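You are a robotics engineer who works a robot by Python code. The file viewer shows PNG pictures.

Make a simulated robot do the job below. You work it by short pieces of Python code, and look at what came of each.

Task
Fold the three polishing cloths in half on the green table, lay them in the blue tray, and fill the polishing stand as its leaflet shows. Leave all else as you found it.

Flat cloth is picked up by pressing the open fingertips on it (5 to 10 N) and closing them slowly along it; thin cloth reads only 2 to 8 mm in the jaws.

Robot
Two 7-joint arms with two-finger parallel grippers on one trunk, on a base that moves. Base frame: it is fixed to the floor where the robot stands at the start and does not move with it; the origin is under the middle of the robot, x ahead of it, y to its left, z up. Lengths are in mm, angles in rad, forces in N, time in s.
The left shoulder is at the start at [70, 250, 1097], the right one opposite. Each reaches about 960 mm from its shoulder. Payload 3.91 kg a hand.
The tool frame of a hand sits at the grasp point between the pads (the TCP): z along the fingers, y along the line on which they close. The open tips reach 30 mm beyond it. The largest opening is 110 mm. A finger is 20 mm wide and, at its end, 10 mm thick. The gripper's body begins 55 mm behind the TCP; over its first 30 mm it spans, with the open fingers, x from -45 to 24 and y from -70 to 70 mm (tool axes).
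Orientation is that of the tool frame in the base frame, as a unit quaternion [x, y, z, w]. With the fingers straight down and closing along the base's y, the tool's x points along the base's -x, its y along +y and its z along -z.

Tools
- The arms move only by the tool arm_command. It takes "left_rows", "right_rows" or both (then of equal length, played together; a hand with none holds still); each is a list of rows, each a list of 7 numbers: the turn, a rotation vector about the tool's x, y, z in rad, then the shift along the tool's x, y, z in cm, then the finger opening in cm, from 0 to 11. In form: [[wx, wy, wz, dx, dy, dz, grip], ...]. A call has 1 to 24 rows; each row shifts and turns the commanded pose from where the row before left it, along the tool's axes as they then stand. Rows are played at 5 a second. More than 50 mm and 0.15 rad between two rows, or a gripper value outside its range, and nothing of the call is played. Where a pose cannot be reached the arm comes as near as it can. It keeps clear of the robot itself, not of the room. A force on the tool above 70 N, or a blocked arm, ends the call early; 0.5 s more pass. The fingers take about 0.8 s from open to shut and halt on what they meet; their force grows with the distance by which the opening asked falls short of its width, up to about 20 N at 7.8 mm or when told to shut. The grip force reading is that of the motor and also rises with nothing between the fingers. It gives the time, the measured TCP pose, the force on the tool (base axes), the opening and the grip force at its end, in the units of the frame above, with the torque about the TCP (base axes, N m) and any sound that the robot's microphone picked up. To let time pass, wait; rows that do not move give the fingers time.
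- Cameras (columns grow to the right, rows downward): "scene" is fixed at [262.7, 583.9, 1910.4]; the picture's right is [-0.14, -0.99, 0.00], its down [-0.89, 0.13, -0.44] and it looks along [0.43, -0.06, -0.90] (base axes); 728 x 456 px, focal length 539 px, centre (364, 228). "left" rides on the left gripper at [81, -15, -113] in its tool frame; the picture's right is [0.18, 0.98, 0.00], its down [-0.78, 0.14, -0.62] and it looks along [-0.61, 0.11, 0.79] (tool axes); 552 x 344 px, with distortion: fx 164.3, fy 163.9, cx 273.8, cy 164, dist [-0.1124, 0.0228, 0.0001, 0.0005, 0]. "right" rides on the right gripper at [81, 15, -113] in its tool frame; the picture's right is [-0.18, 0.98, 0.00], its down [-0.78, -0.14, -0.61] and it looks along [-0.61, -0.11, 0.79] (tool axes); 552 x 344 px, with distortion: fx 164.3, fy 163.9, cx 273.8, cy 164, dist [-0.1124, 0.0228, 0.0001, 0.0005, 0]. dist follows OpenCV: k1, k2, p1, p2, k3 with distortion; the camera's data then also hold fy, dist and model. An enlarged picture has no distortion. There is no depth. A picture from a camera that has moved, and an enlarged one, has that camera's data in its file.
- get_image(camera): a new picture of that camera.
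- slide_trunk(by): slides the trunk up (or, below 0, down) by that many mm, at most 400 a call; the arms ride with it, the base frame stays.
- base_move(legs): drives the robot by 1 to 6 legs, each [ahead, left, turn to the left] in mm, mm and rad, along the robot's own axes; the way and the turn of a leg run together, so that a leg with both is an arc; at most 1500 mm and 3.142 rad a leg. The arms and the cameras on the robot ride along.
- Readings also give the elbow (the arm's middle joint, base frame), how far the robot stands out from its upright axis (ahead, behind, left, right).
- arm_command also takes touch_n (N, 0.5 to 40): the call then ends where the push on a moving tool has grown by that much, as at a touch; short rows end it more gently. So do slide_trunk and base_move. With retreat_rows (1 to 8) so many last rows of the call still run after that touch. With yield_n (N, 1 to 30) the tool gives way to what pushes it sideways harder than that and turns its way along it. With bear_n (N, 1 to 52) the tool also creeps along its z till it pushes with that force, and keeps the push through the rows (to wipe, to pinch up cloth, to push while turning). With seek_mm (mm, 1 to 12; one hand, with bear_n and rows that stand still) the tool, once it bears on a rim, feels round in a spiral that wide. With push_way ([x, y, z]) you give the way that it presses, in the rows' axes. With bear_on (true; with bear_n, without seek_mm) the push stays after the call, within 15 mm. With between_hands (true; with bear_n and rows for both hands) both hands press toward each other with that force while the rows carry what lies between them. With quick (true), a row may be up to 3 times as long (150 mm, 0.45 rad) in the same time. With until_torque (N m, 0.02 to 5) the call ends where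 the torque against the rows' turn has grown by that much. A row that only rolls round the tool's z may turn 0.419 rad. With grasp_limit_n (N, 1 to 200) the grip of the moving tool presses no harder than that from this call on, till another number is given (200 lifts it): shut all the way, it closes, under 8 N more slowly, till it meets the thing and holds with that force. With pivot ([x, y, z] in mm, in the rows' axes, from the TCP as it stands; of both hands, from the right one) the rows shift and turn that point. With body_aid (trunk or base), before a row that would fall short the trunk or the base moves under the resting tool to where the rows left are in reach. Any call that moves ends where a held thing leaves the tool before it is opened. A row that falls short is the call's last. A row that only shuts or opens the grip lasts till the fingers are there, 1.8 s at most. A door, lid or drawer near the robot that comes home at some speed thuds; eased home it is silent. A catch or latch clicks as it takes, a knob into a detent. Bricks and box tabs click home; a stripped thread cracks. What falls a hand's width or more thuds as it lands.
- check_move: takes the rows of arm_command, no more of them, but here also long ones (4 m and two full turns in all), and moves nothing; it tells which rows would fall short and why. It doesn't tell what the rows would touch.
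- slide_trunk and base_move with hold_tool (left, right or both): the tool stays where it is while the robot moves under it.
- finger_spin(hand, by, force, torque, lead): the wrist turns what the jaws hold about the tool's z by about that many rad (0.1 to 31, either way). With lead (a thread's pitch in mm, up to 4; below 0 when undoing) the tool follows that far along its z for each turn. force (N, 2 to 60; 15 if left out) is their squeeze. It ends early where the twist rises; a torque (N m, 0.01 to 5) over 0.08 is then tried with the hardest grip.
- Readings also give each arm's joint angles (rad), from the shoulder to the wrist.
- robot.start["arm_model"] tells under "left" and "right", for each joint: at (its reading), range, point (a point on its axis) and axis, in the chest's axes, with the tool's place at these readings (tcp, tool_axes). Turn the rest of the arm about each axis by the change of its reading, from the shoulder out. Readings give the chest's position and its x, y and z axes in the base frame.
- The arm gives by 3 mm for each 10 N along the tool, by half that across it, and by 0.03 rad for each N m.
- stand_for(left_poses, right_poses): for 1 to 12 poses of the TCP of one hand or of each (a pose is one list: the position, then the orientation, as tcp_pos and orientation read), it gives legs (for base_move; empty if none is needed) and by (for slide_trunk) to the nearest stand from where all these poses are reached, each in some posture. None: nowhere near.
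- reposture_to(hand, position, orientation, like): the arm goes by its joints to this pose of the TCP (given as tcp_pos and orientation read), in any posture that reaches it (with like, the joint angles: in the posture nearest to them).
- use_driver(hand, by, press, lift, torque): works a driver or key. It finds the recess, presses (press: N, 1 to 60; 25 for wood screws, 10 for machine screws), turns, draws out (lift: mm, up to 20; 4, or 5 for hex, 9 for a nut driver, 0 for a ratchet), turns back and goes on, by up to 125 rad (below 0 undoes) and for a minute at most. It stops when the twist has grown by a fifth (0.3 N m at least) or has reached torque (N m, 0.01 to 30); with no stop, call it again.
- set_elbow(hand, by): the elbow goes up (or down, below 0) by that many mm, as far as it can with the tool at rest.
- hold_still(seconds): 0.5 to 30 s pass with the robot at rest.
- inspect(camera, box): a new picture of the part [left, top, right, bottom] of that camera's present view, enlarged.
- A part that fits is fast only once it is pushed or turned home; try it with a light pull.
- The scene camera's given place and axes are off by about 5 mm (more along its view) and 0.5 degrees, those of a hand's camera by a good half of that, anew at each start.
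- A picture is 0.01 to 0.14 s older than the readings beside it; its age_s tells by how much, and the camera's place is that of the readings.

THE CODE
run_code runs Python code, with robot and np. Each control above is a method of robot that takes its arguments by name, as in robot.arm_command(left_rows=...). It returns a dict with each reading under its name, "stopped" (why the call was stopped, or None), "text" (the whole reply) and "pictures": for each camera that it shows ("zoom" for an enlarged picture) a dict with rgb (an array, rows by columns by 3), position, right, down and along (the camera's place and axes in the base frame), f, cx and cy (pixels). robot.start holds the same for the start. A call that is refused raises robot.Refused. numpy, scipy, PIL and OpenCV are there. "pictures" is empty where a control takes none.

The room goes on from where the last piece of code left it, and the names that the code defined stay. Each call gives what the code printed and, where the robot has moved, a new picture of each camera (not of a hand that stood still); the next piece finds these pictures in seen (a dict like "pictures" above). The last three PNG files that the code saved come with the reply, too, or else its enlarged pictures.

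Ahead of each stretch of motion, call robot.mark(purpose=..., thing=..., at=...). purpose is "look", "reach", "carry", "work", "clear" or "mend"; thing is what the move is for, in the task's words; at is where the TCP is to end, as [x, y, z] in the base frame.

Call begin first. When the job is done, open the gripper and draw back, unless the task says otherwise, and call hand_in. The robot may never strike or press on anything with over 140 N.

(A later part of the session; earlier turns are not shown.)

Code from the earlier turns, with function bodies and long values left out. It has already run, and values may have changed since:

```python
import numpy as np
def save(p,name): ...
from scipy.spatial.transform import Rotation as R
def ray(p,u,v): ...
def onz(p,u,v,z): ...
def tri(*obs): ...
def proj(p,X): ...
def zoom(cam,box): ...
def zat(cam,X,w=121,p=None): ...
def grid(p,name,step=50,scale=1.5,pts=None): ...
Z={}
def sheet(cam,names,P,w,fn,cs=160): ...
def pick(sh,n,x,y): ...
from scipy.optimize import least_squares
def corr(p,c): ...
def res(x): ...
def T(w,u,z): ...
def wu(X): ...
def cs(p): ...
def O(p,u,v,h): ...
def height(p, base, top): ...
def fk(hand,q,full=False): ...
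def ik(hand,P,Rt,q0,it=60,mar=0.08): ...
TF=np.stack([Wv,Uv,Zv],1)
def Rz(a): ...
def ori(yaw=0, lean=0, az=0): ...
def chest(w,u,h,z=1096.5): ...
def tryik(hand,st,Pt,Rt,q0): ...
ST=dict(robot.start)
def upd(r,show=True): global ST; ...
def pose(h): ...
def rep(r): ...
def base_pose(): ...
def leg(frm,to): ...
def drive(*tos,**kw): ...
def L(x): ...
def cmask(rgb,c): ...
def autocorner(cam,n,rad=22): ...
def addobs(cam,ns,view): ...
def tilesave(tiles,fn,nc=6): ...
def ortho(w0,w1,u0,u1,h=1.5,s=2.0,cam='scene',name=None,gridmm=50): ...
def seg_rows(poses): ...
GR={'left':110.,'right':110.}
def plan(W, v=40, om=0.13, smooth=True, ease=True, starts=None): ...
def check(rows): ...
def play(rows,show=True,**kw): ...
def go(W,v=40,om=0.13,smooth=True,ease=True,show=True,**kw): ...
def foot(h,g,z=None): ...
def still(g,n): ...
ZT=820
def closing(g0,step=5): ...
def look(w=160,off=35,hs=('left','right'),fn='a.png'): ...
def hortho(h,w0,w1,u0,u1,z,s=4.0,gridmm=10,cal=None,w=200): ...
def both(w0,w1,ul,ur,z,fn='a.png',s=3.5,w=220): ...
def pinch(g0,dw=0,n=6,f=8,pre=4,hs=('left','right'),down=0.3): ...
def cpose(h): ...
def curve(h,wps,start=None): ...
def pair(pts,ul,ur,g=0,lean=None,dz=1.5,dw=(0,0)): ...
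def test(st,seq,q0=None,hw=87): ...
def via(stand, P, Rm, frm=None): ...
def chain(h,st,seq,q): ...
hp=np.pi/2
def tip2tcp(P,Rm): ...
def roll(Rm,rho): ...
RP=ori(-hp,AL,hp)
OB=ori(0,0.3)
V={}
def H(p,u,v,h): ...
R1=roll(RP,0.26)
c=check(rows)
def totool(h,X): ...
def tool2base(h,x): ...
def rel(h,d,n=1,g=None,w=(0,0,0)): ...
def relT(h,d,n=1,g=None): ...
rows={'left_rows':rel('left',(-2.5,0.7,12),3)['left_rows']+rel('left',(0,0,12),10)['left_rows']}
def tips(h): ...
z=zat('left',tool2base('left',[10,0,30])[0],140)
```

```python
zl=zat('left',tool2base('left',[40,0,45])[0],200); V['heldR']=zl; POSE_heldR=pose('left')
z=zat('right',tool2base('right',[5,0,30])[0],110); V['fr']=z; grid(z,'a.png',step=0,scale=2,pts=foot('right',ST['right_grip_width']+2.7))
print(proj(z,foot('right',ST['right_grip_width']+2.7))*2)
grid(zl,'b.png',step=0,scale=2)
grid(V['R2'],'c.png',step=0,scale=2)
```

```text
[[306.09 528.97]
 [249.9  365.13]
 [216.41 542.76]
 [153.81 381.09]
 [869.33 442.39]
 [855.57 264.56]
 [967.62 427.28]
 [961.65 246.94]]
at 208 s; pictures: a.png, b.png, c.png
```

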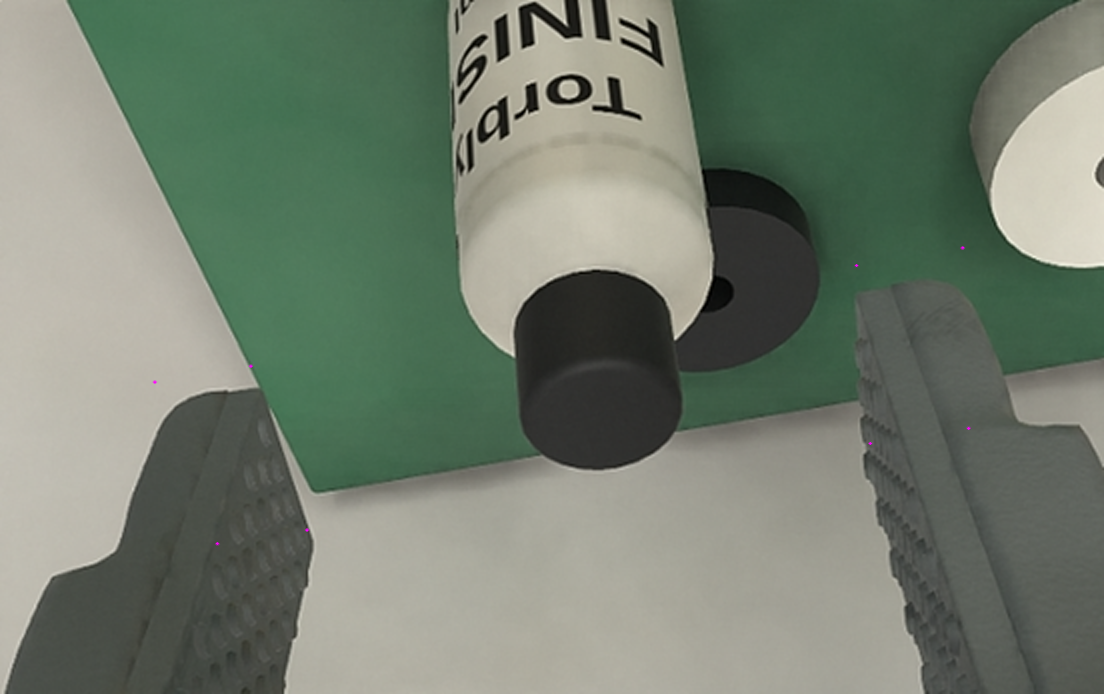

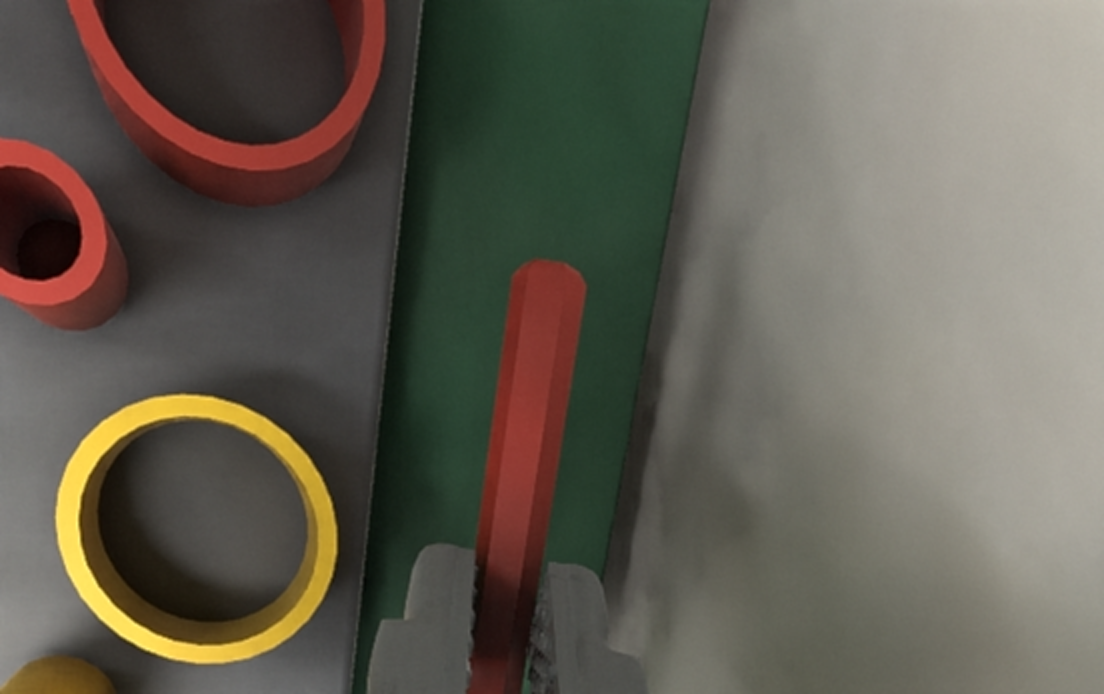

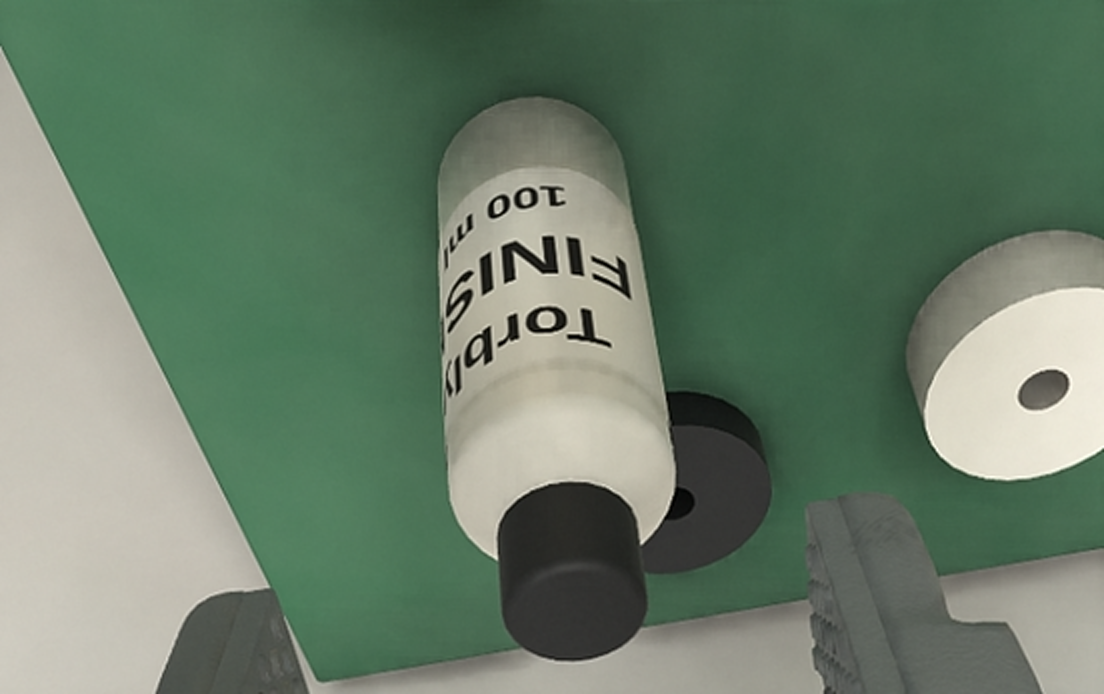

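```python
HC={'left':np.array([0.8,0.7,0,-0.004,0.005,0.005]),'right':np.array([-0.2,-1.2,0,0.0055,-0.002,-0.006])}
def cz(h,X,w=92):
    return corr(zat(h,X,w),HC[h])
def circfit(p,pts,h,r=None,sc_=1):
    Q=np.array([H(p,u/sc_-0.25*(sc_==2),v/sc_-0.25*(sc_==2),h)[:2] for u,v in pts])
    f=lambda x:np.linalg.norm(Q-x[:2],axis=1)-(x[2] if r is None else r)
    c0=Q.mean(0); o=wu(p['position'])[:2]; c0=c0+(c0-o)/np.linalg.norm(c0-o)*(0 if r is None else 0.3*r)
    s=least_squares(f,np.r_[c0,10] if r is None else c0); return s.x,np.abs(s.fun).max().round(2)
p=corr(V['R2'],HC['right'])
print(circfit(p,[(440,175),(455,130),(490,105),(535,96),(580,107),(612,135),(626,175)],1.5,sc_=2))
print(circfit(p,[(502,605),(520,641),(574,660),(628,641),(647,600),(574,568)],113.5,sc_=2))
print(circfit(p,[(449,475),(460,520),(490,553),(675,470),(668,510),(645,540)],88,sc_=2))
```

```text
(array([864.41, -13.56,  18.69]), np.float64(0.45))
(array([868.74, -12.42,  10.84]), np.float64(0.86))
(array([865.74, -12.48,  18.64]), np.float64(0.34))
at 208 s; pictures: none, as the robot has not moved
```

```python
def tp(w,u,h,Rm,g=None): return (tip2tcp((w,u,ZT+h),Rm),Rm,g)
OV=ori(-hp-0.3,0.6,-hp-0.3)
W={'left':[tp(895,420,130,roll(ori(-hp,0.25,hp),0.2),0),tp(815,530,140,ori(-hp-0.15,0.2,-hp),0),tp(805,665,128,OV,0)],
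   'right':[tp(836,-12.5,140,OB,56),tp(853,-13,108,OB,56),tp(869,-13,62,OB,56)]}
rows=plan(W,v=[30,35,30]); c=check(rows)
robot.mark(purpose='reach',thing='white bottle',at=L(T(*W['right'][-1][0])))
if 'every row' in c['text']:
    play(rows)
    grid(cz('right',T(865,-13,860),150),'a.png',step=0,scale=1.5,pts=[T(865+19*np.cos(a),-13+19*np.sin(a),821.5) for a in np.linspace(0,6.28,17)])
    grid(cz('left',T(860,420,840),150),'b.png',step=0,scale=1.5)
```

```text
check: every row is in reach
t 211.9 stopped None
  left [809.8 680.7 972.8] F [-0.1  0.1 -0.2] g 12.2 14.5 q [ 1.5   0.79 -1.35  1.19  2.06 -1.69 -1.5 ]
  right [860.4 -12.1 910.7] F [-0.3  0.1  0.5] g 57.3 0.0 q [ 2.    0.98 -2.17  1.67  1.57 -1.09  0.77]
  | left joints allow a turn about the tool's z of: [1.571, -4.712] | right joints allow a turn about the tool's z of: [2.269, -3.665] | stops so far: 2
at 212 s; pictures: scene, right, left, a.png, b.png
```

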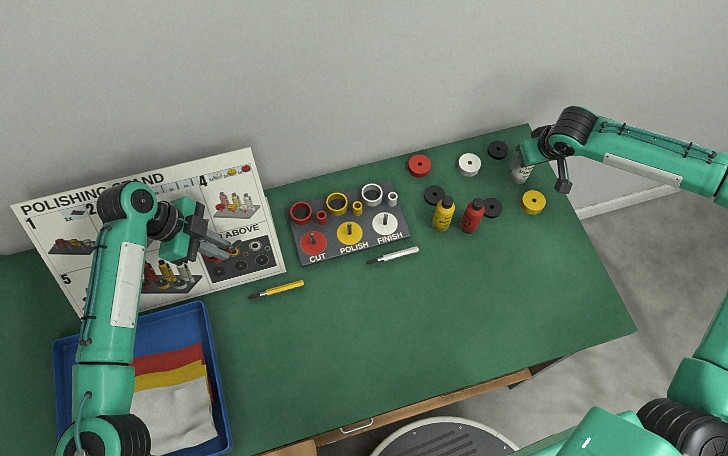

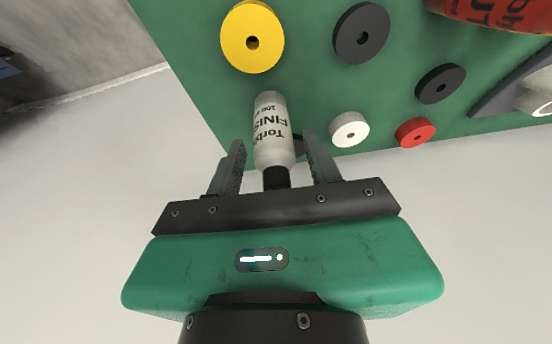

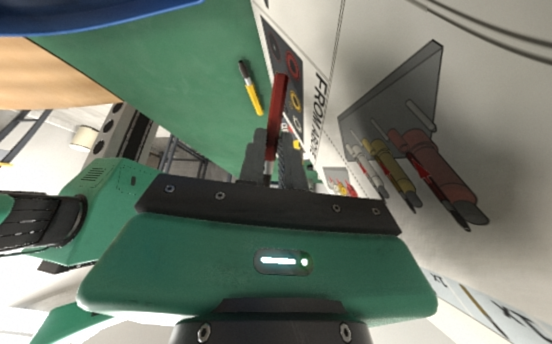

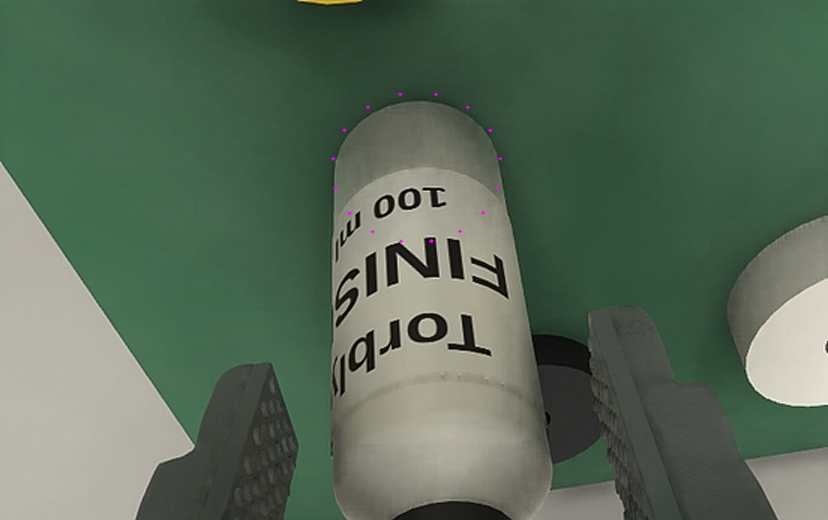

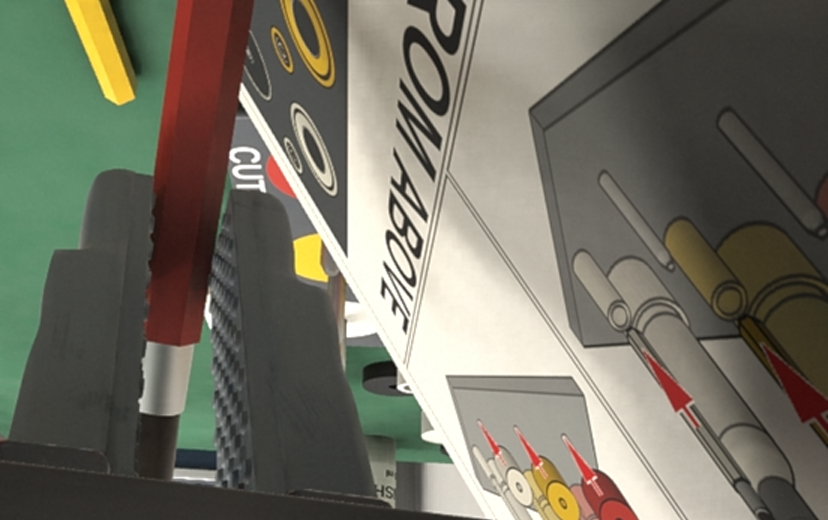

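```python
r=play({'right_rows':still(0,2)},grasp_limit_n=12)
zb=cz('right',T(865,-13,835),92); PB=pose('right'); grid(zb,'a.png',step=0,scale=2)
robot.mark(purpose='carry',thing='white bottle',at=L(T(895,338,921)))
if 30<ST['right_grip_width']<42:
    t0=tips('right')
    rows=plan({'right':[tp(t0[0],t0[1]+3,62+30,OB,0),tp(880,120,62+62,OB,0),tp(900,290,62+60,OB,0),tp(905,337,62+48,OB,0)]},v=[20,38,40,25]); c=check(rows)
    if 'every row' in c['text']:
        play(rows); zr=cz('right',T(898,337,855),100); grid(zr,'b.png',step=0,scale=2)
```

```text
t 213.3 stopped None
  left [809.8 680.6 972.7] F [-0.1  0.1 -0.1] g 12.2 13.7 q [ 1.5   0.79 -1.35  1.19  2.06 -1.69 -1.5 ]
  right [860.5 -12.2 910.6] F [-0.3 -0.2  0.8] g 36.8 10.7 q [ 2.    0.98 -2.17  1.68  1.57 -1.09  0.77]
  | right joints allow a turn about the tool's z of: [2.269, -3.665] | stops so far: 2
check: every row is in reach
t 217.3 stopped None
  left [810.  681.5 972.3] F [0.  0.1 0. ] g 12.2 14.1 q [ 1.5   0.79 -1.35  1.2   2.06 -1.69 -1.5 ]
  right [895.8 336.5 958.3] F [-0.4 -0.  -0.7] g 36.8 11.0 q [ 1.92  0.24 -2.02  1.33  1.72 -1.19  1.14]
  | right joints allow a turn about the tool's z of: [2.094, -4.014] | stops so far: 2
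at 217 s; pictures: scene, right, a.png, b.png
```

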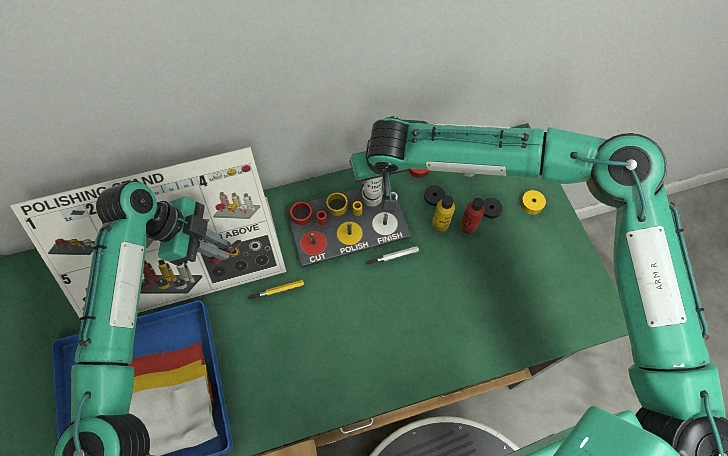

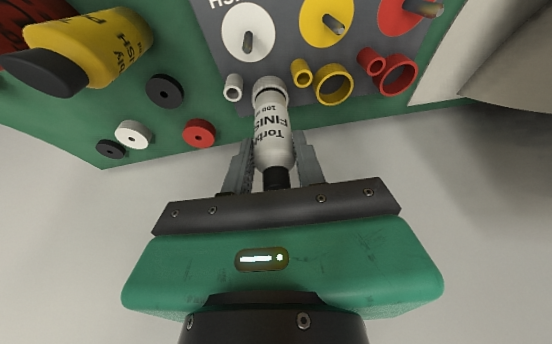

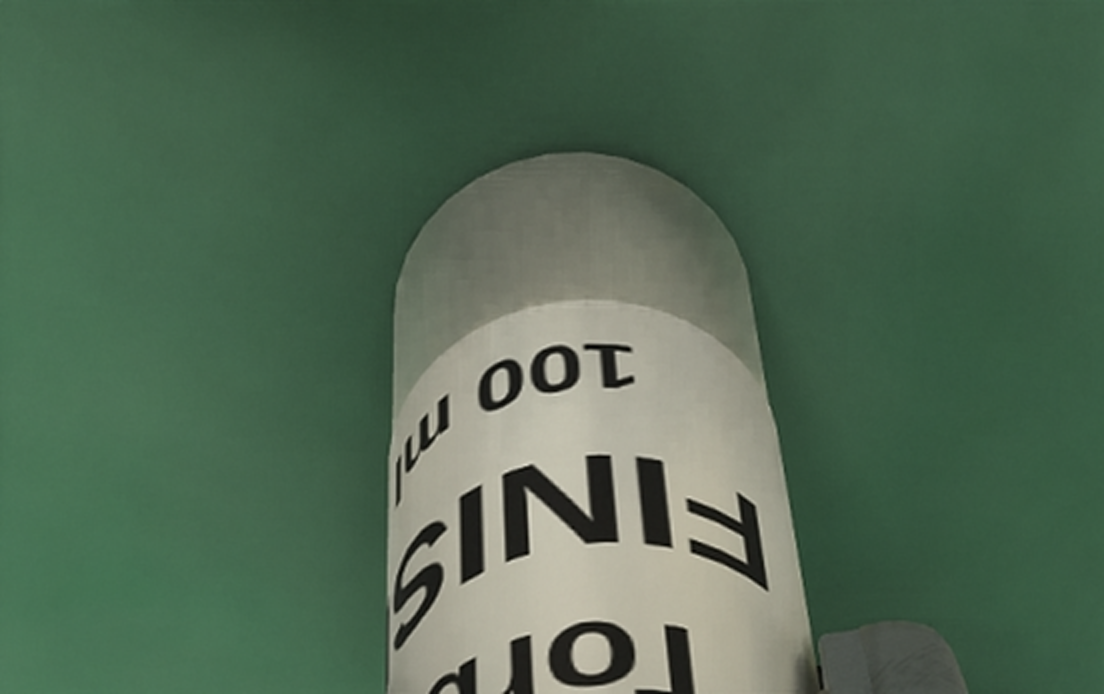

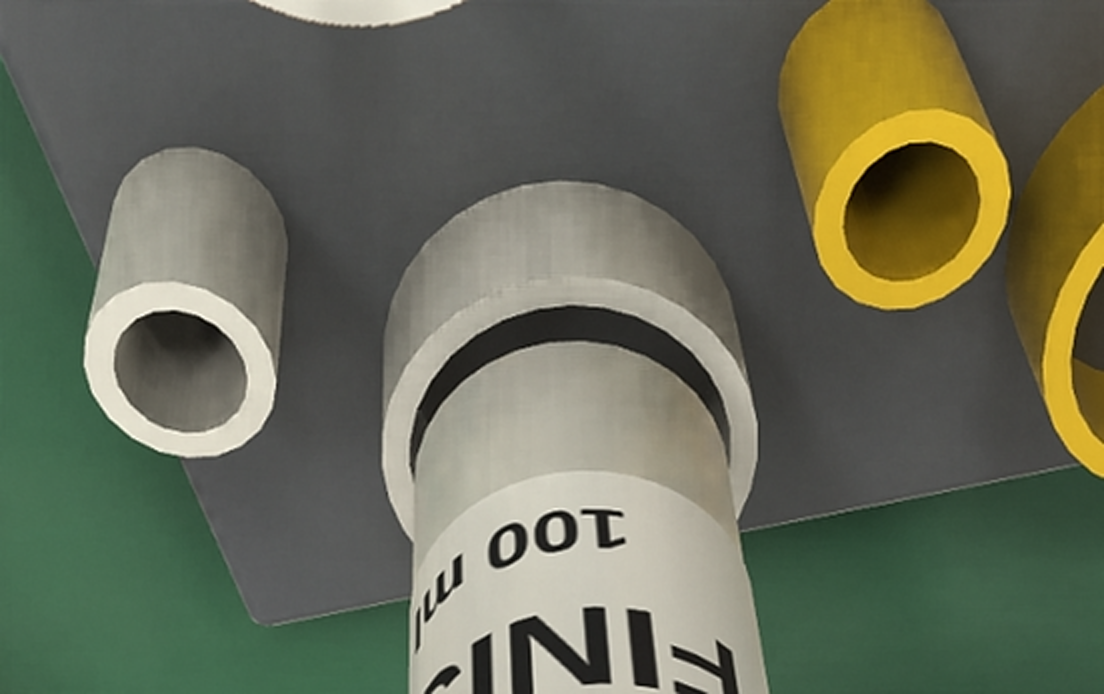

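```python
def H2(p,u,v,h): return H(p,u/2-0.25,v/2-0.25,h)
for h in (39.5,42,44): 
    a=H2(zr,180.5,371,h); b=H2(zr,912,210.5,h); print('tube h',h,a,b,np.linalg.norm(a-b))
ring=[(412,460),(425,395),(470,340),(520,315),(580,305),(640,318),(690,350),(722,405),(730,445)]
base=[(420,450),(445,402),(500,358),(575,340),(650,358),(700,400),(725,455)]
for h in (31.3,34): print('ring',h,circfit(zr,ring,h,sc_=2),circfit(zr,ring,h,20.2,sc_=2))
for h in (48.5,51): print('base',h,circfit(zr,base,h,sc_=2),circfit(zr,base,h,18.8,sc_=2))
b0=[(397,285),(415,240),(470,185),(525,160),(580,152),(640,163),(700,198),(738,245),(748,275)]
for h in (1,3): print('pick base',h,circfit(zb,b0,h,sc_=2))
print(wu(PB[0]),wu(pose('right')[0]), R.from_matrix(PB[1].T@pose('right')[1]).as_rotvec()*1000)
save(zat('scene',T(895,345,860),121),'a.png')
```

```text
tube h 39.5 [883.89 293.62 859.5 ] [881.79 377.86 859.5 ] 84.26831811065277
tube h 42 [882.53 294.43 862.  ] [880.47 377.51 862.  ] 83.10573346623381
tube h 44 [881.45 295.07 864.  ] [879.41 377.22 864.  ] 82.17566575069873
ring 31.3 (array([909.51, 335.18,  20.34]), np.float64(0.16)) (array([909.35, 335.22]), np.float64(0.23))
ring 34 (array([907.75, 335.42,  20.05]), np.float64(0.16)) (array([907.94, 335.38]), np.float64(0.23))
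base 48.5 (array([902.03, 336.06,  18.32]), np.float64(0.09)) (array([902.64, 335.93]), np.float64(0.31))
base 51 (array([900.34, 336.29,  18.06]), np.float64(0.08)) (array([901.29, 336.08]), np.float64(0.48))
pick base 1 (array([866.98, -13.04,  18.62]), np.float64(0.12))
pick base 3 (array([865.62, -12.86,  18.4 ]), np.float64(0.12))
[860.45 -12.2  910.6 ] [895.77 336.54 958.3 ] [-1.53 -2.14  2.25]
at 217 s; pictures: a.png
```

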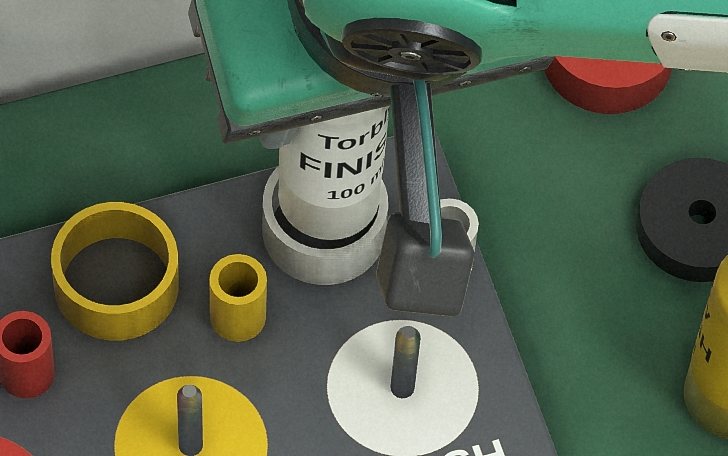

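```python
from scipy.ndimage import map_coordinates
def edge(p,a,b,ch=None,n=60):
    # subpixel strongest colour edge on the segment a->b
    a=np.array(a,float);b=np.array(b,float); t=np.linspace(0,1,n); P=a[None]+t[:,None]*(b-a)[None]
    im=p['rgb'].astype(float); v=np.stack([map_coordinates(im[...,c],[P[:,1],P[:,0]],order=1) for c in range(3)],1)
    from scipy.ndimage import gaussian_filter1d
    g=np.linalg.norm(gaussian_filter1d(v,n/np.linalg.norm(b-a)*0.8,axis=0,order=1),axis=1); g[:3]=0;g[-3:]=0; i=np.argmax(g); k=slice(max(i-3,0),i+4)
    return (P[k]*g[k,None]**2).sum(0)/(g[k]**2).sum()
def az(p,q_):
    o,d=ray(p,*q_); d=TF.T@d; return np.arctan2(d[1],d[0])
p=cs(Z['p2']); cam=wu(p['position'])
for nm,c,rows_ in (('Y',(803.5,210.5),[(270,(58,72),(168,186)),(300,(50,66),(156,174)),(330,(40,56),(146,162))]),('R',(782.5,151.2),[(280,(228,246),(348,366)),(330,(212,228),(326,346)),(355,(204,220),(314,332))])):
    D=np.linalg.norm(np.array(c)-cam[:2])
    for y,l,r_ in rows_:
        a=edge(p,(l[0],y),(l[1],y)); b=edge(p,(r_[0],y),(r_[1],y)); print(nm,a,b,'dia',2*D*np.sin(abs(az(p,a)-az(p,b))/2))
p=zb; cam=wu(p['position']); print(cam)
for y in (160,180,250,290):
    a=edge(p,(185,y),(205,y)); xr={160:378,180:382,250:394,290:402}[y]; b=edge(p,(xr-9,y),(xr+9,y)); ph=abs(az(p,a)-az(p,b))/2; m=(az(p,a)+az(p,b))/2
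    print(y,a,b,'centre for r=19',cam[:2]+19/np.sin(ph)*np.array([np.cos(m),np.sin(m)]))
```

```text
Y [ 63.04 270.  ] [177.68 270.  ] dia 38.60046198177059
Y [ 61.6 300. ] [164.51 300.  ] dia 35.25716543528605
Y [ 46.54 330.  ] [157.09 330.  ] dia 38.60607625753028
R [238.11 280.  ] [356.84 280.  ] dia 38.28562323128689
R [218.45 330.  ] [333.83 330.  ] dia 38.36367704908092
R [209.41 355.  ] [322.89 355.  ] dia 38.31372624999853
[750.48   2.8  992.81]
160 [196.43 160.  ] [376.93 160.  ] centre for r=19 [869.57 -13.53]
180 [196.24 180.  ] [380.34 180.  ] centre for r=19 [869.66 -13.44]
250 [197.26 250.  ] [394.08 250.  ] centre for r=19 [869.95 -12.82]
290 [197.47 290.  ] [400.87 290.  ] centre for r=19 [870.48 -12.68]
at 217 s; pictures: none, as the robot has not moved
```

```python
def cat(*rs):
    k=list(rs[0])[0]; return {k:sum([r_[k] for r_ in rs],[])}
z0=wu(pose('right')[0])
r=play(cat(relT('right',(3.3,-0.4,-5),2),relT('right',(0,0,-32),11)),touch_n=3)
print('moved',wu(pose('right')[0])-z0)
zr=cz('right',T(898,337,850),100); grid(zr,'b.png',step=0,scale=1.5)
```

```text
t 220.4 stopped stopped in row 13 (right hand): the force on the tool changed by as much as was asked; the commanded pose now lies on the row's line, as far along as the tool got
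  left [809.9 681.5 972.2] F [-0.1  0.1 -0.1] g 12.2 14.6 q [ 1.5   0.79 -1.35  1.2   2.06 -1.69 -1.5 ]
  right [898.6 336.2 927.1] F [ 0.1 -0.   0.7] g 36.8 10.9 q [ 1.87  0.24 -2.03  1.32  1.67 -1.16  1.15]
  | right joints allow a turn about the tool's z of: [1.92, -4.014] | stops so far: 2 | stopped in row 13 (right hand): the force on the tool changed by as much as was asked; the commanded pose now lies on the row's line, as far along as the tool got
moved [  2.88  -0.32 -31.2 ]
at 220 s; pictures: scene, right, b.png
```

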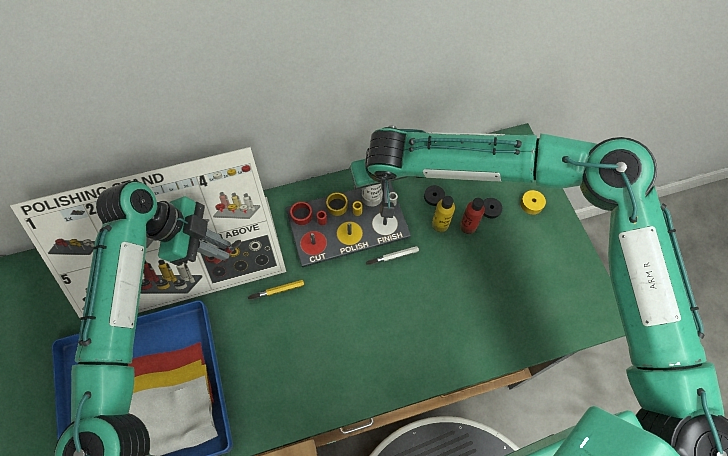

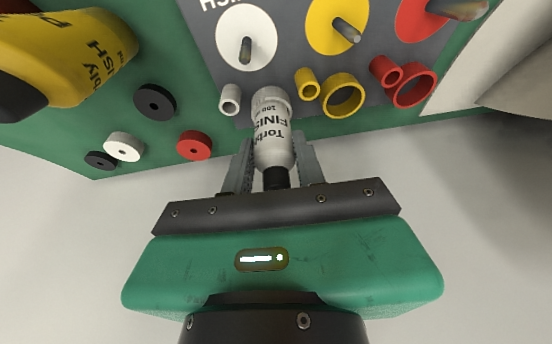

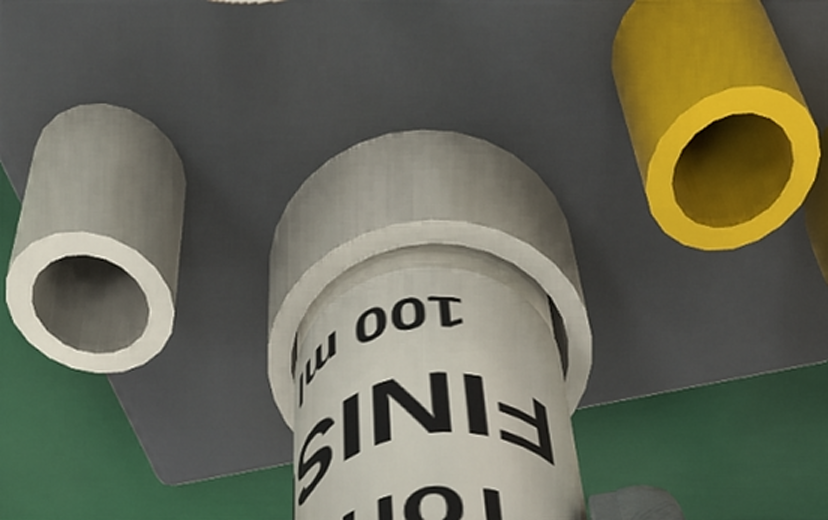

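```python
SEAT={'W':tips('right')}
robot.mark(purpose='clear',thing='white bottle',at=L(T(878,336,1000)))
r=play({'right_rows':still(55,1)},show=False)
OY=ori(0.45,0.3,0.45)
def bottle_tip(c,h,Rm,hc=75):
    d=TF.T@Rm[:,2]; s=(hc-h)/-d[2]; return (c[0]+d[0]*s,c[1]+d[1]*s,h)
t0=tips('right'); cY=(801.5,206)
robot.mark(purpose='reach',thing='yellow bottle',at=L(T(793,202,911)))
rows=plan({'right':[tp(t0[0]-20,t0[1],148,OB,55),tp(825,260,160,ori(0.25,0.3,0.25),55),tp(*bottle_tip(cY,132,OY),OY,55)]},v=[28,38,30]); c=check(rows)
def bottle_fit(X,name='a.png'):
    z=cz('right',T(X[0],X[1],ZT+40),130); 
    grid(z,name,step=0,scale=2,pts=[T(X[0]+19*np.cos(a),X[1]+19*np.sin(a),ZT) for a in np.linspace(0,6.28,25)]); return z
if 'every row' in c['text']:
    play(rows); z=bottle_fit(cY)
```

```text
check: every row is in reach
t 224.0 stopped None
  left [809.8 680.7 972.6] F [-0.1  0.1 -0.1] g 12.2 14.1 q [ 1.5   0.79 -1.35  1.2   2.06 -1.69 -1.5 ]
  right [778.5 194.6 979.9] F [-0.4  0.4  0.7] g 54.7 0.0 q [ 2.04  0.75 -1.99  1.92  1.64 -1.15  0.78]
  | right joints allow a turn about the tool's z of: [2.269, -3.665] | stops so far: 2
at 224 s; pictures: scene, right, a.png
```

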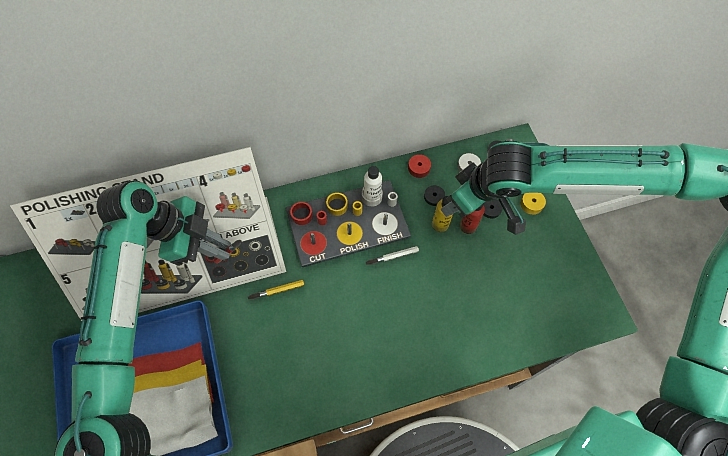

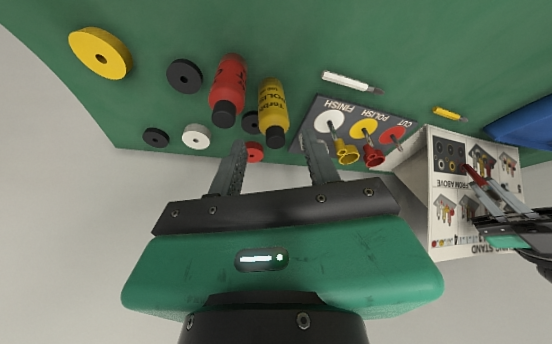

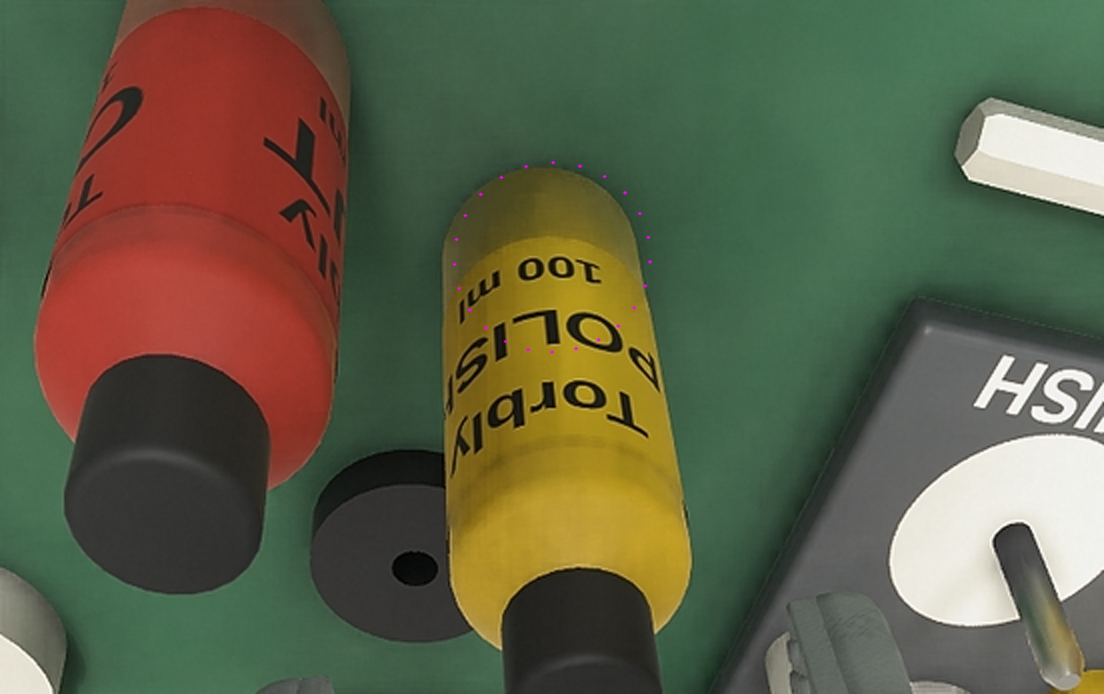

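```python
def bottle_centre(c,hs,hand='right',z=None):
    # axis of an upright r=19 cylinder from its two silhouette lines; c = guess (w,u), hs = heights to sample
    z=z or cz(hand,T(c[0],c[1],ZT+np.mean(hs)),92); cam=wu(z['position'])[:2]; c=np.array(c,float)
    for rad in (4.0,1.5):
        A=[[],[]]
        for h in hs:
            d=c-cam; D=np.linalg.norm(d); a0=np.arctan2(d[1],d[0]); ph=np.arcsin(19/D)
            for k,s in enumerate((-1,1)):
                a=a0+s*ph; t=cam+np.sqrt(D*D-361)*np.array([np.cos(a),np.sin(a)]); nrm=s*np.array([-np.sin(a),np.cos(a)])
                e=proj(z,[T(*(t-rad*nrm),ZT+h),T(*(t+rad*nrm),ZT+h)]); A[k].append(az(z,edge(z,e[0],e[1])))
        a,b=np.median(A[0]),np.median(A[1]); m=(a+b)/2; c=cam+19.08/np.sin((b-a)/2)*np.array([np.cos(m),np.sin(m)])
    return c,np.round([np.std(A[0])*D,np.std(A[1])*D],2),z
print('check on white',bottle_centre((869,-13),np.linspace(6,40,9),z=zb)[:2])
cY=(803.2,204.1)
r=go({'right':[tp(*bottle_tip(cY,62,OY),OY,55)]},v=22,show=False)
r=play({'right_rows':still(0,2)},grasp_limit_n=12)
c0,sd,zb=bottle_centre(cY,np.linspace(6,40,9)); print(c0,sd); PB=pose('right')
def held_base(c0): return (T(c0[0],c0[1],ZT-1)-PB[0])@PB[1]
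HB_=held_base(c0); print('base in tool',HB_)
def tcp_for(local,P,Rm): return wu(T(*P)-Rm@local)
robot.mark(purpose='carry',thing='yellow bottle',at=L(T(897,418,927)))
if 30<ST['right_grip_width']<42:
    rows=plan({'right':[(tcp_for(HB_,(c0[0],c0[1]+2,ZT+45),OY),OY,0),(tcp_for(HB_,(805,275,ZT+85),ori(0.3,0.3,0.3)),ori(0.3,0.3,0.3),0),(tcp_for(HB_,(835,395,ZT+85),ori(0.08,0.3,0.08)),ori(0.08,0.3,0.08),0),(tcp_for(HB_,(890,417,ZT+68),OB),OB,0),(tcp_for(HB_,(906,417.8,ZT+46),OB),OB,0)]},v=[22,35,38,28,18]); c=check(rows)
    if 'every row' in c['text']:
        play(rows); zr=cz('right',T(898,418,855),100); grid(zr,'b.png',step=0,scale=2)
```

```text
check on white (array([870.79, -12.96]), array([0.84, 0.26]))
t 226.6 stopped None
  left [809.7 680.9 972.6] F [ 0.   0.1 -0.2] g 12.2 14.3 q [ 1.5   0.79 -1.35  1.2   2.06 -1.69 -1.5 ]
  right [798.  201.9 910.8] F [-0.2  0.7  0.8] g 36.8 11.9 q [ 1.93  0.7  -2.05  1.86  1.55 -1.05  0.79]
  | right joints allow a turn about the tool's z of: [2.094, -3.665] | stops so far: 2
[805.51 204.38] [0.22 0.27]
base in tool [19.5  -1.06 90.04]
check: every row is in reach
t 229.8 stopped None
  left [809.7 681.5 972.5] F [ 0.2  0.1 -0.1] g 12.2 14.2 q [ 1.5   0.79 -1.35  1.2   2.06 -1.69 -1.5 ]
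  right [898.2 419.3 957.4] F [-0.2  0.  -0.7] g 36.5 11.8 q [ 1.87  0.06 -1.96  1.13  1.72 -1.24  1.14]
  | right joints allow a turn about the tool's z of: [1.92, -4.014] | stops so far: 2
at 230 s; pictures: scene, right, b.png
```

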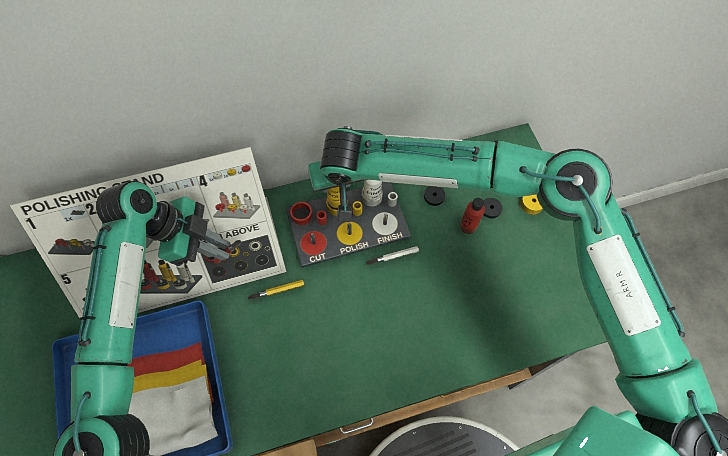

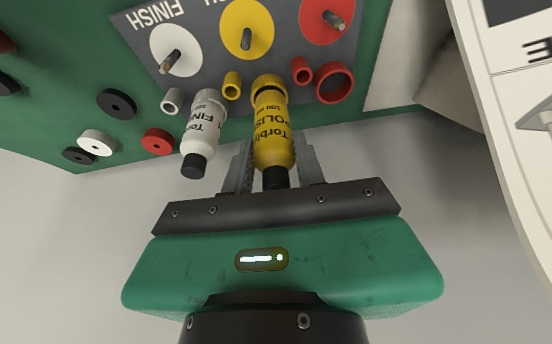

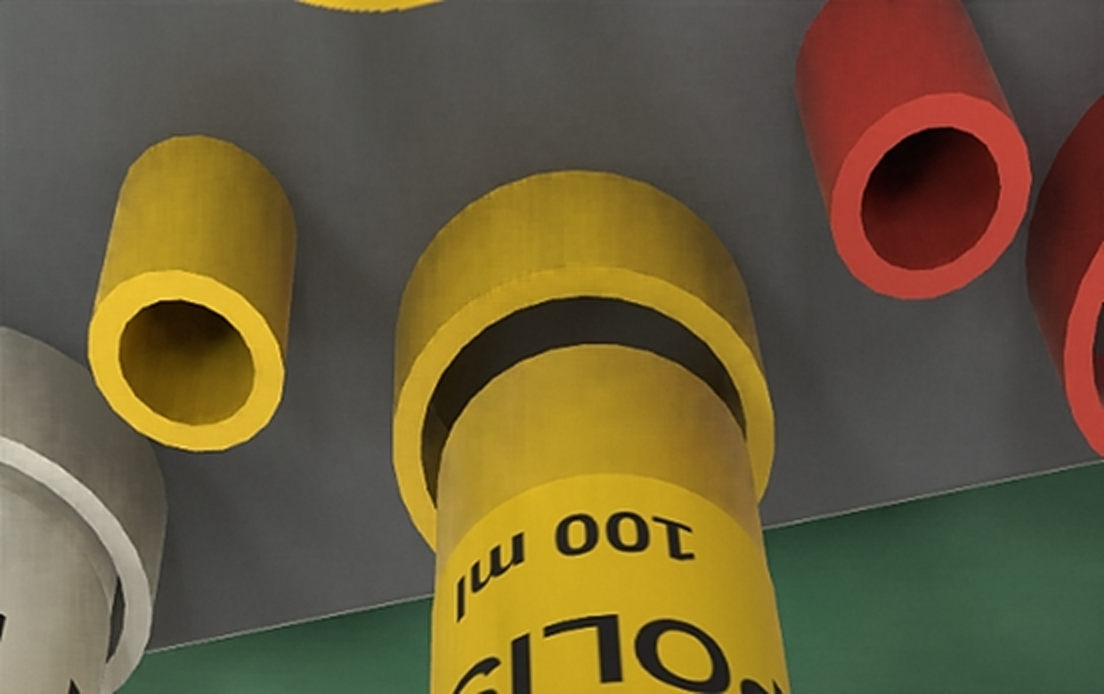

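```python
def scale_h(z,pa,pb,D):
    from scipy.optimize import brentq
    return brentq(lambda h:np.linalg.norm(H2(z,*pa,h)-H2(z,*pb,h))-D,0,90)
ht=scale_h(zr,(186.5,361),(931,197),82.7); hr=ht-8.2
ring=[(421,440),(432,390),(475,335),(530,305),(590,296),(650,308),(705,345),(738,400),(746,438)]
rc=circfit(zr,ring,hr,sc_=2); print('tube h',ht,'ring',rc)
bnow=wu(tool2base('right',HB_)[0]); c1,sd,_=bottle_centre(bnow[:2],np.linspace(bnow[2]-ZT+12,bnow[2]-ZT+45,9)); print('base',bnow,'silhouette',c1,sd)
base=[(440,460),(460,410),(515,362),(590,344),(665,360),(718,402),(745,445)]
for h in (bnow[2]-ZT,bnow[2]-ZT+1.5): print(circfit(zr,base,h,sc_=2))
```

```text
tube h 43.22727426979462 ring (array([906.77, 417.39,  20.11]), np.float64(0.1))
base [906.3  418.04 865.63] silhouette [906.36 418.9 ] [0.7  0.48]
(array([905.11, 418.47,  18.61]), np.float64(0.22))
(array([904.1 , 418.61,  18.45]), np.float64(0.22))
at 230 s; pictures: 559_zoom.png
```

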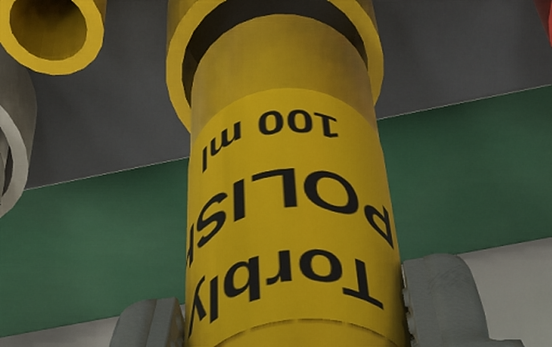

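```python
z0=wu(pose('right')[0])
r=play(cat(relT('right',(1.1,-1.1,-5),1),relT('right',(0,0,-31),10)),touch_n=3)
print('moved',wu(pose('right')[0])-z0)
zr=cz('right',T(898,418,850),100); grid(zr,'b.png',step=0,scale=1.5)
```

```text
t 232.6 stopped stopped in row 11 (right hand): the force on the tool changed by as much as was asked; the commanded pose now lies on the row's line, as far along as the tool got
  left [809.8 681.4 972.3] F [-0.2  0.  -0.1] g 12.2 14.0 q [ 1.5   0.79 -1.35  1.2   2.06 -1.69 -1.5 ]
  right [899.9 418.8 927. ] F [-0.1  0.3  0.8] g 36.8 11.3 q [ 1.83  0.05 -1.99  1.13  1.7  -1.2   1.16]
  | right joints allow a turn about the tool's z of: [1.92, -4.014] | stops so far: 2 | stopped in row 11 (right hand): the force on the tool changed by as much as was asked; the commanded pose now lies on the row's line, as far along as the tool got
moved [  1.75  -0.46 -30.4 ]
at 233 s; pictures: scene, right, b.png
```

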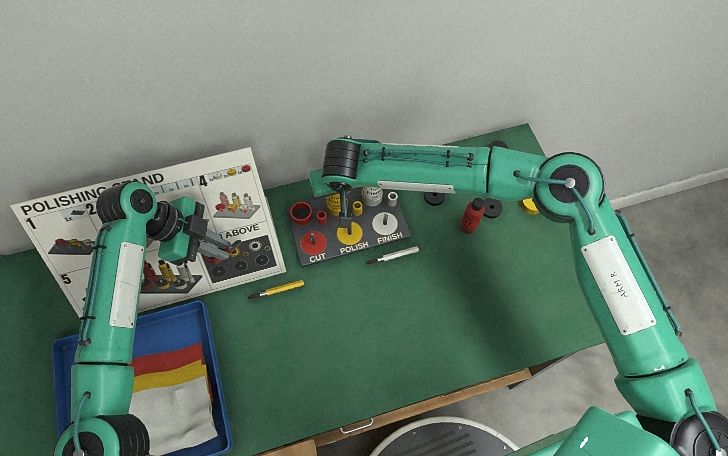

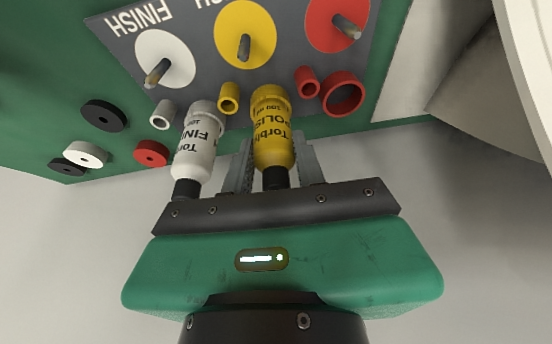

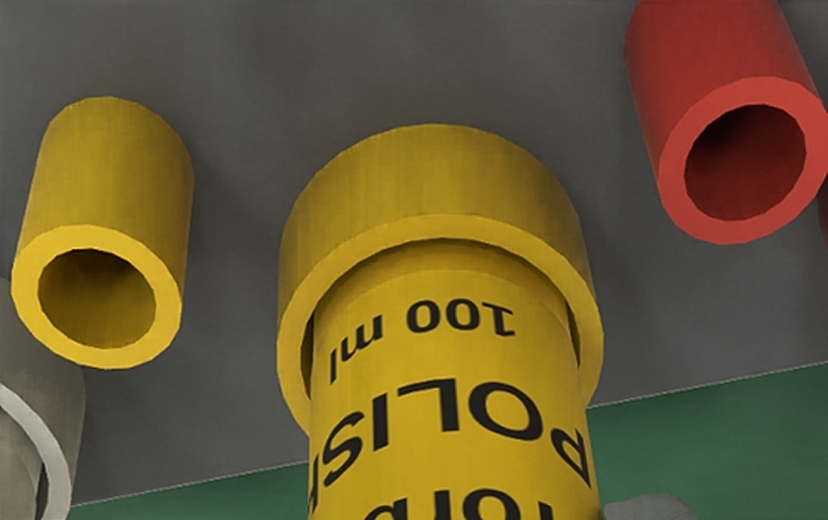

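```python
robot.mark(purpose='clear',thing='yellow bottle',at=L(T(878,418,1000)))
r=play({'right_rows':still(55,1)},show=False)
t0=tips('right'); cR=(783.5,145.7)
robot.mark(purpose='reach',thing='red bottle',at=L(T(778,146,911)))
rows=plan({'right':[tp(t0[0]-20,t0[1],150,OB,55),tp(820,310,165,OB,55),tp(775,175,155,OB,55),tp(*bottle_tip(cR,128,OB),OB,55)]},v=[28,40,42,25]); c=check(rows)
if 'every row' in c['text']:
    play(rows); c0,sd,_=bottle_centre(cR,np.linspace(6,60,12)); print(c0,sd); z=bottle_fit(c0)
```

```text
check: every row is in reach
t 236.1 stopped None
  left [810.  680.8 972.5] F [ 0.1 -0.  -0.2] g 12.2 14.0 q [ 1.5   0.79 -1.35  1.19  2.06 -1.69 -1.5 ]
  right [757.9 144.6 975.9] F [-0.1 -0.1  0.7] g 54.7 0.1 q [ 2.11  0.83 -2.07  2.02  1.57 -1.24  1.25]
  | right joints allow a turn about the tool's z of: [1.745, -4.189] | stops so far: 2
[791.78 145.41] [0.75 0.84]
at 236 s; pictures: scene, right, a.png
```

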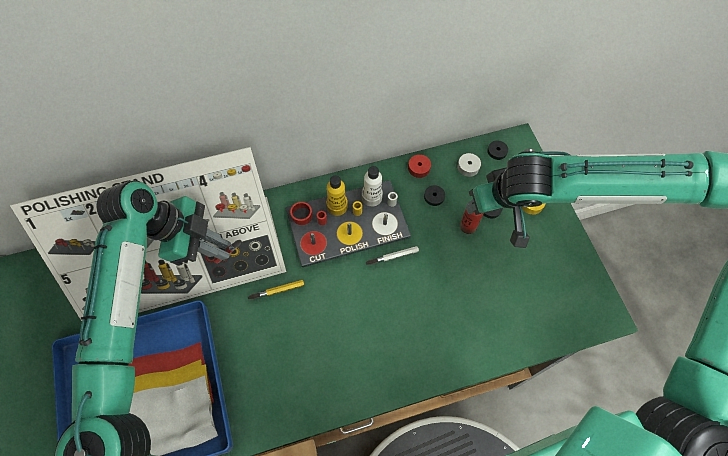

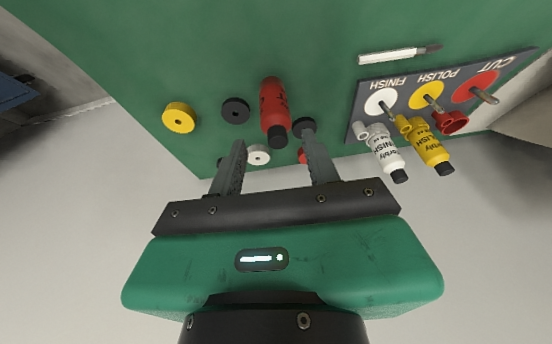

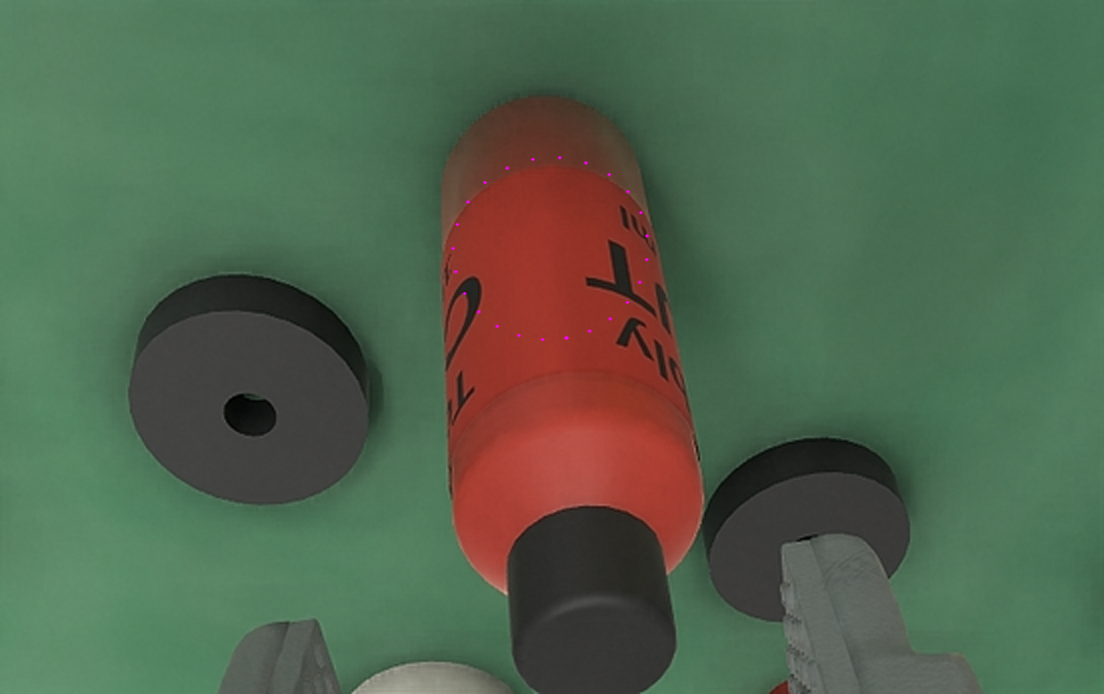

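```python
f=circfit(z,[(443,185),(460,135),(500,105),(545,95),(590,106),(625,135),(643,178)],-1,18.65,sc_=2); print(f)
cR=tuple(f[0]); 
if np.linalg.norm(np.array(cR)-[782,146])<6:
    r=go({'right':[tp(*bottle_tip(cR,62,OB),OB,55)]},v=22,show=False)
    r=play({'right_rows':still(0,2)},grasp_limit_n=12)
    PB=pose('right'); c0=np.array([cR[0]+1,wu(PB[0])[1]-0.8]); HB_=held_base(c0); print('base in tool',HB_)
    robot.mark(purpose='carry',thing='red bottle',at=L(T(897,500,927)))
    if 30<ST['right_grip_width']<42:
        rows=plan({'right':[(tcp_for(HB_,P,OB),OB,0) for P in [(c0[0],c0[1]+2,ZT+45),(790,260,ZT+85),(815,470,ZT+85),(880,499,ZT+70),(906,500,ZT+46)]]},v=[22,38,42,28,18]); c=check(rows)
        if 'every row' in c['text']:
            play(rows); zr=cz('right',T(898,492,855),100); grid(zr,'b.png',step=0,scale=2)
```

```text
(array([780.64, 146.01]), np.float64(0.42))
t 238.8 stopped None
  left [809.9 680.7 972.6] F [ 0.1 -0.1 -0.1] g 12.2 14.4 q [ 1.5   0.79 -1.35  1.2   2.06 -1.69 -1.5 ]
  right [776.  146.5 911.4] F [0.1 0.1 0.5] g 36.8 10.8 q [ 2.01  0.78 -2.14  1.97  1.47 -1.13  1.27]
  | right joints allow a turn about the tool's z of: [1.745, -4.189] | stops so far: 2
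base in tool [21.61 -0.84 90.01]
check: every row is in reach
t 242.8 stopped None
  left [809.8 681.4 972.3] F [-0.1 -0.1 -0.2] g 12.2 13.8 q [ 1.5   0.79 -1.35  1.2   2.06 -1.69 -1.5 ]
  right [902.2 501.  957.3] F [-0.1  0.1 -0.8] g 36.8 9.9 q [ 1.8  -0.16 -1.93  0.84  1.74 -1.29  1.08]
  | right joints allow a turn about the tool's z of: [1.92, -4.014] | stops so far: 2
at 243 s; pictures: scene, right, b.png
```

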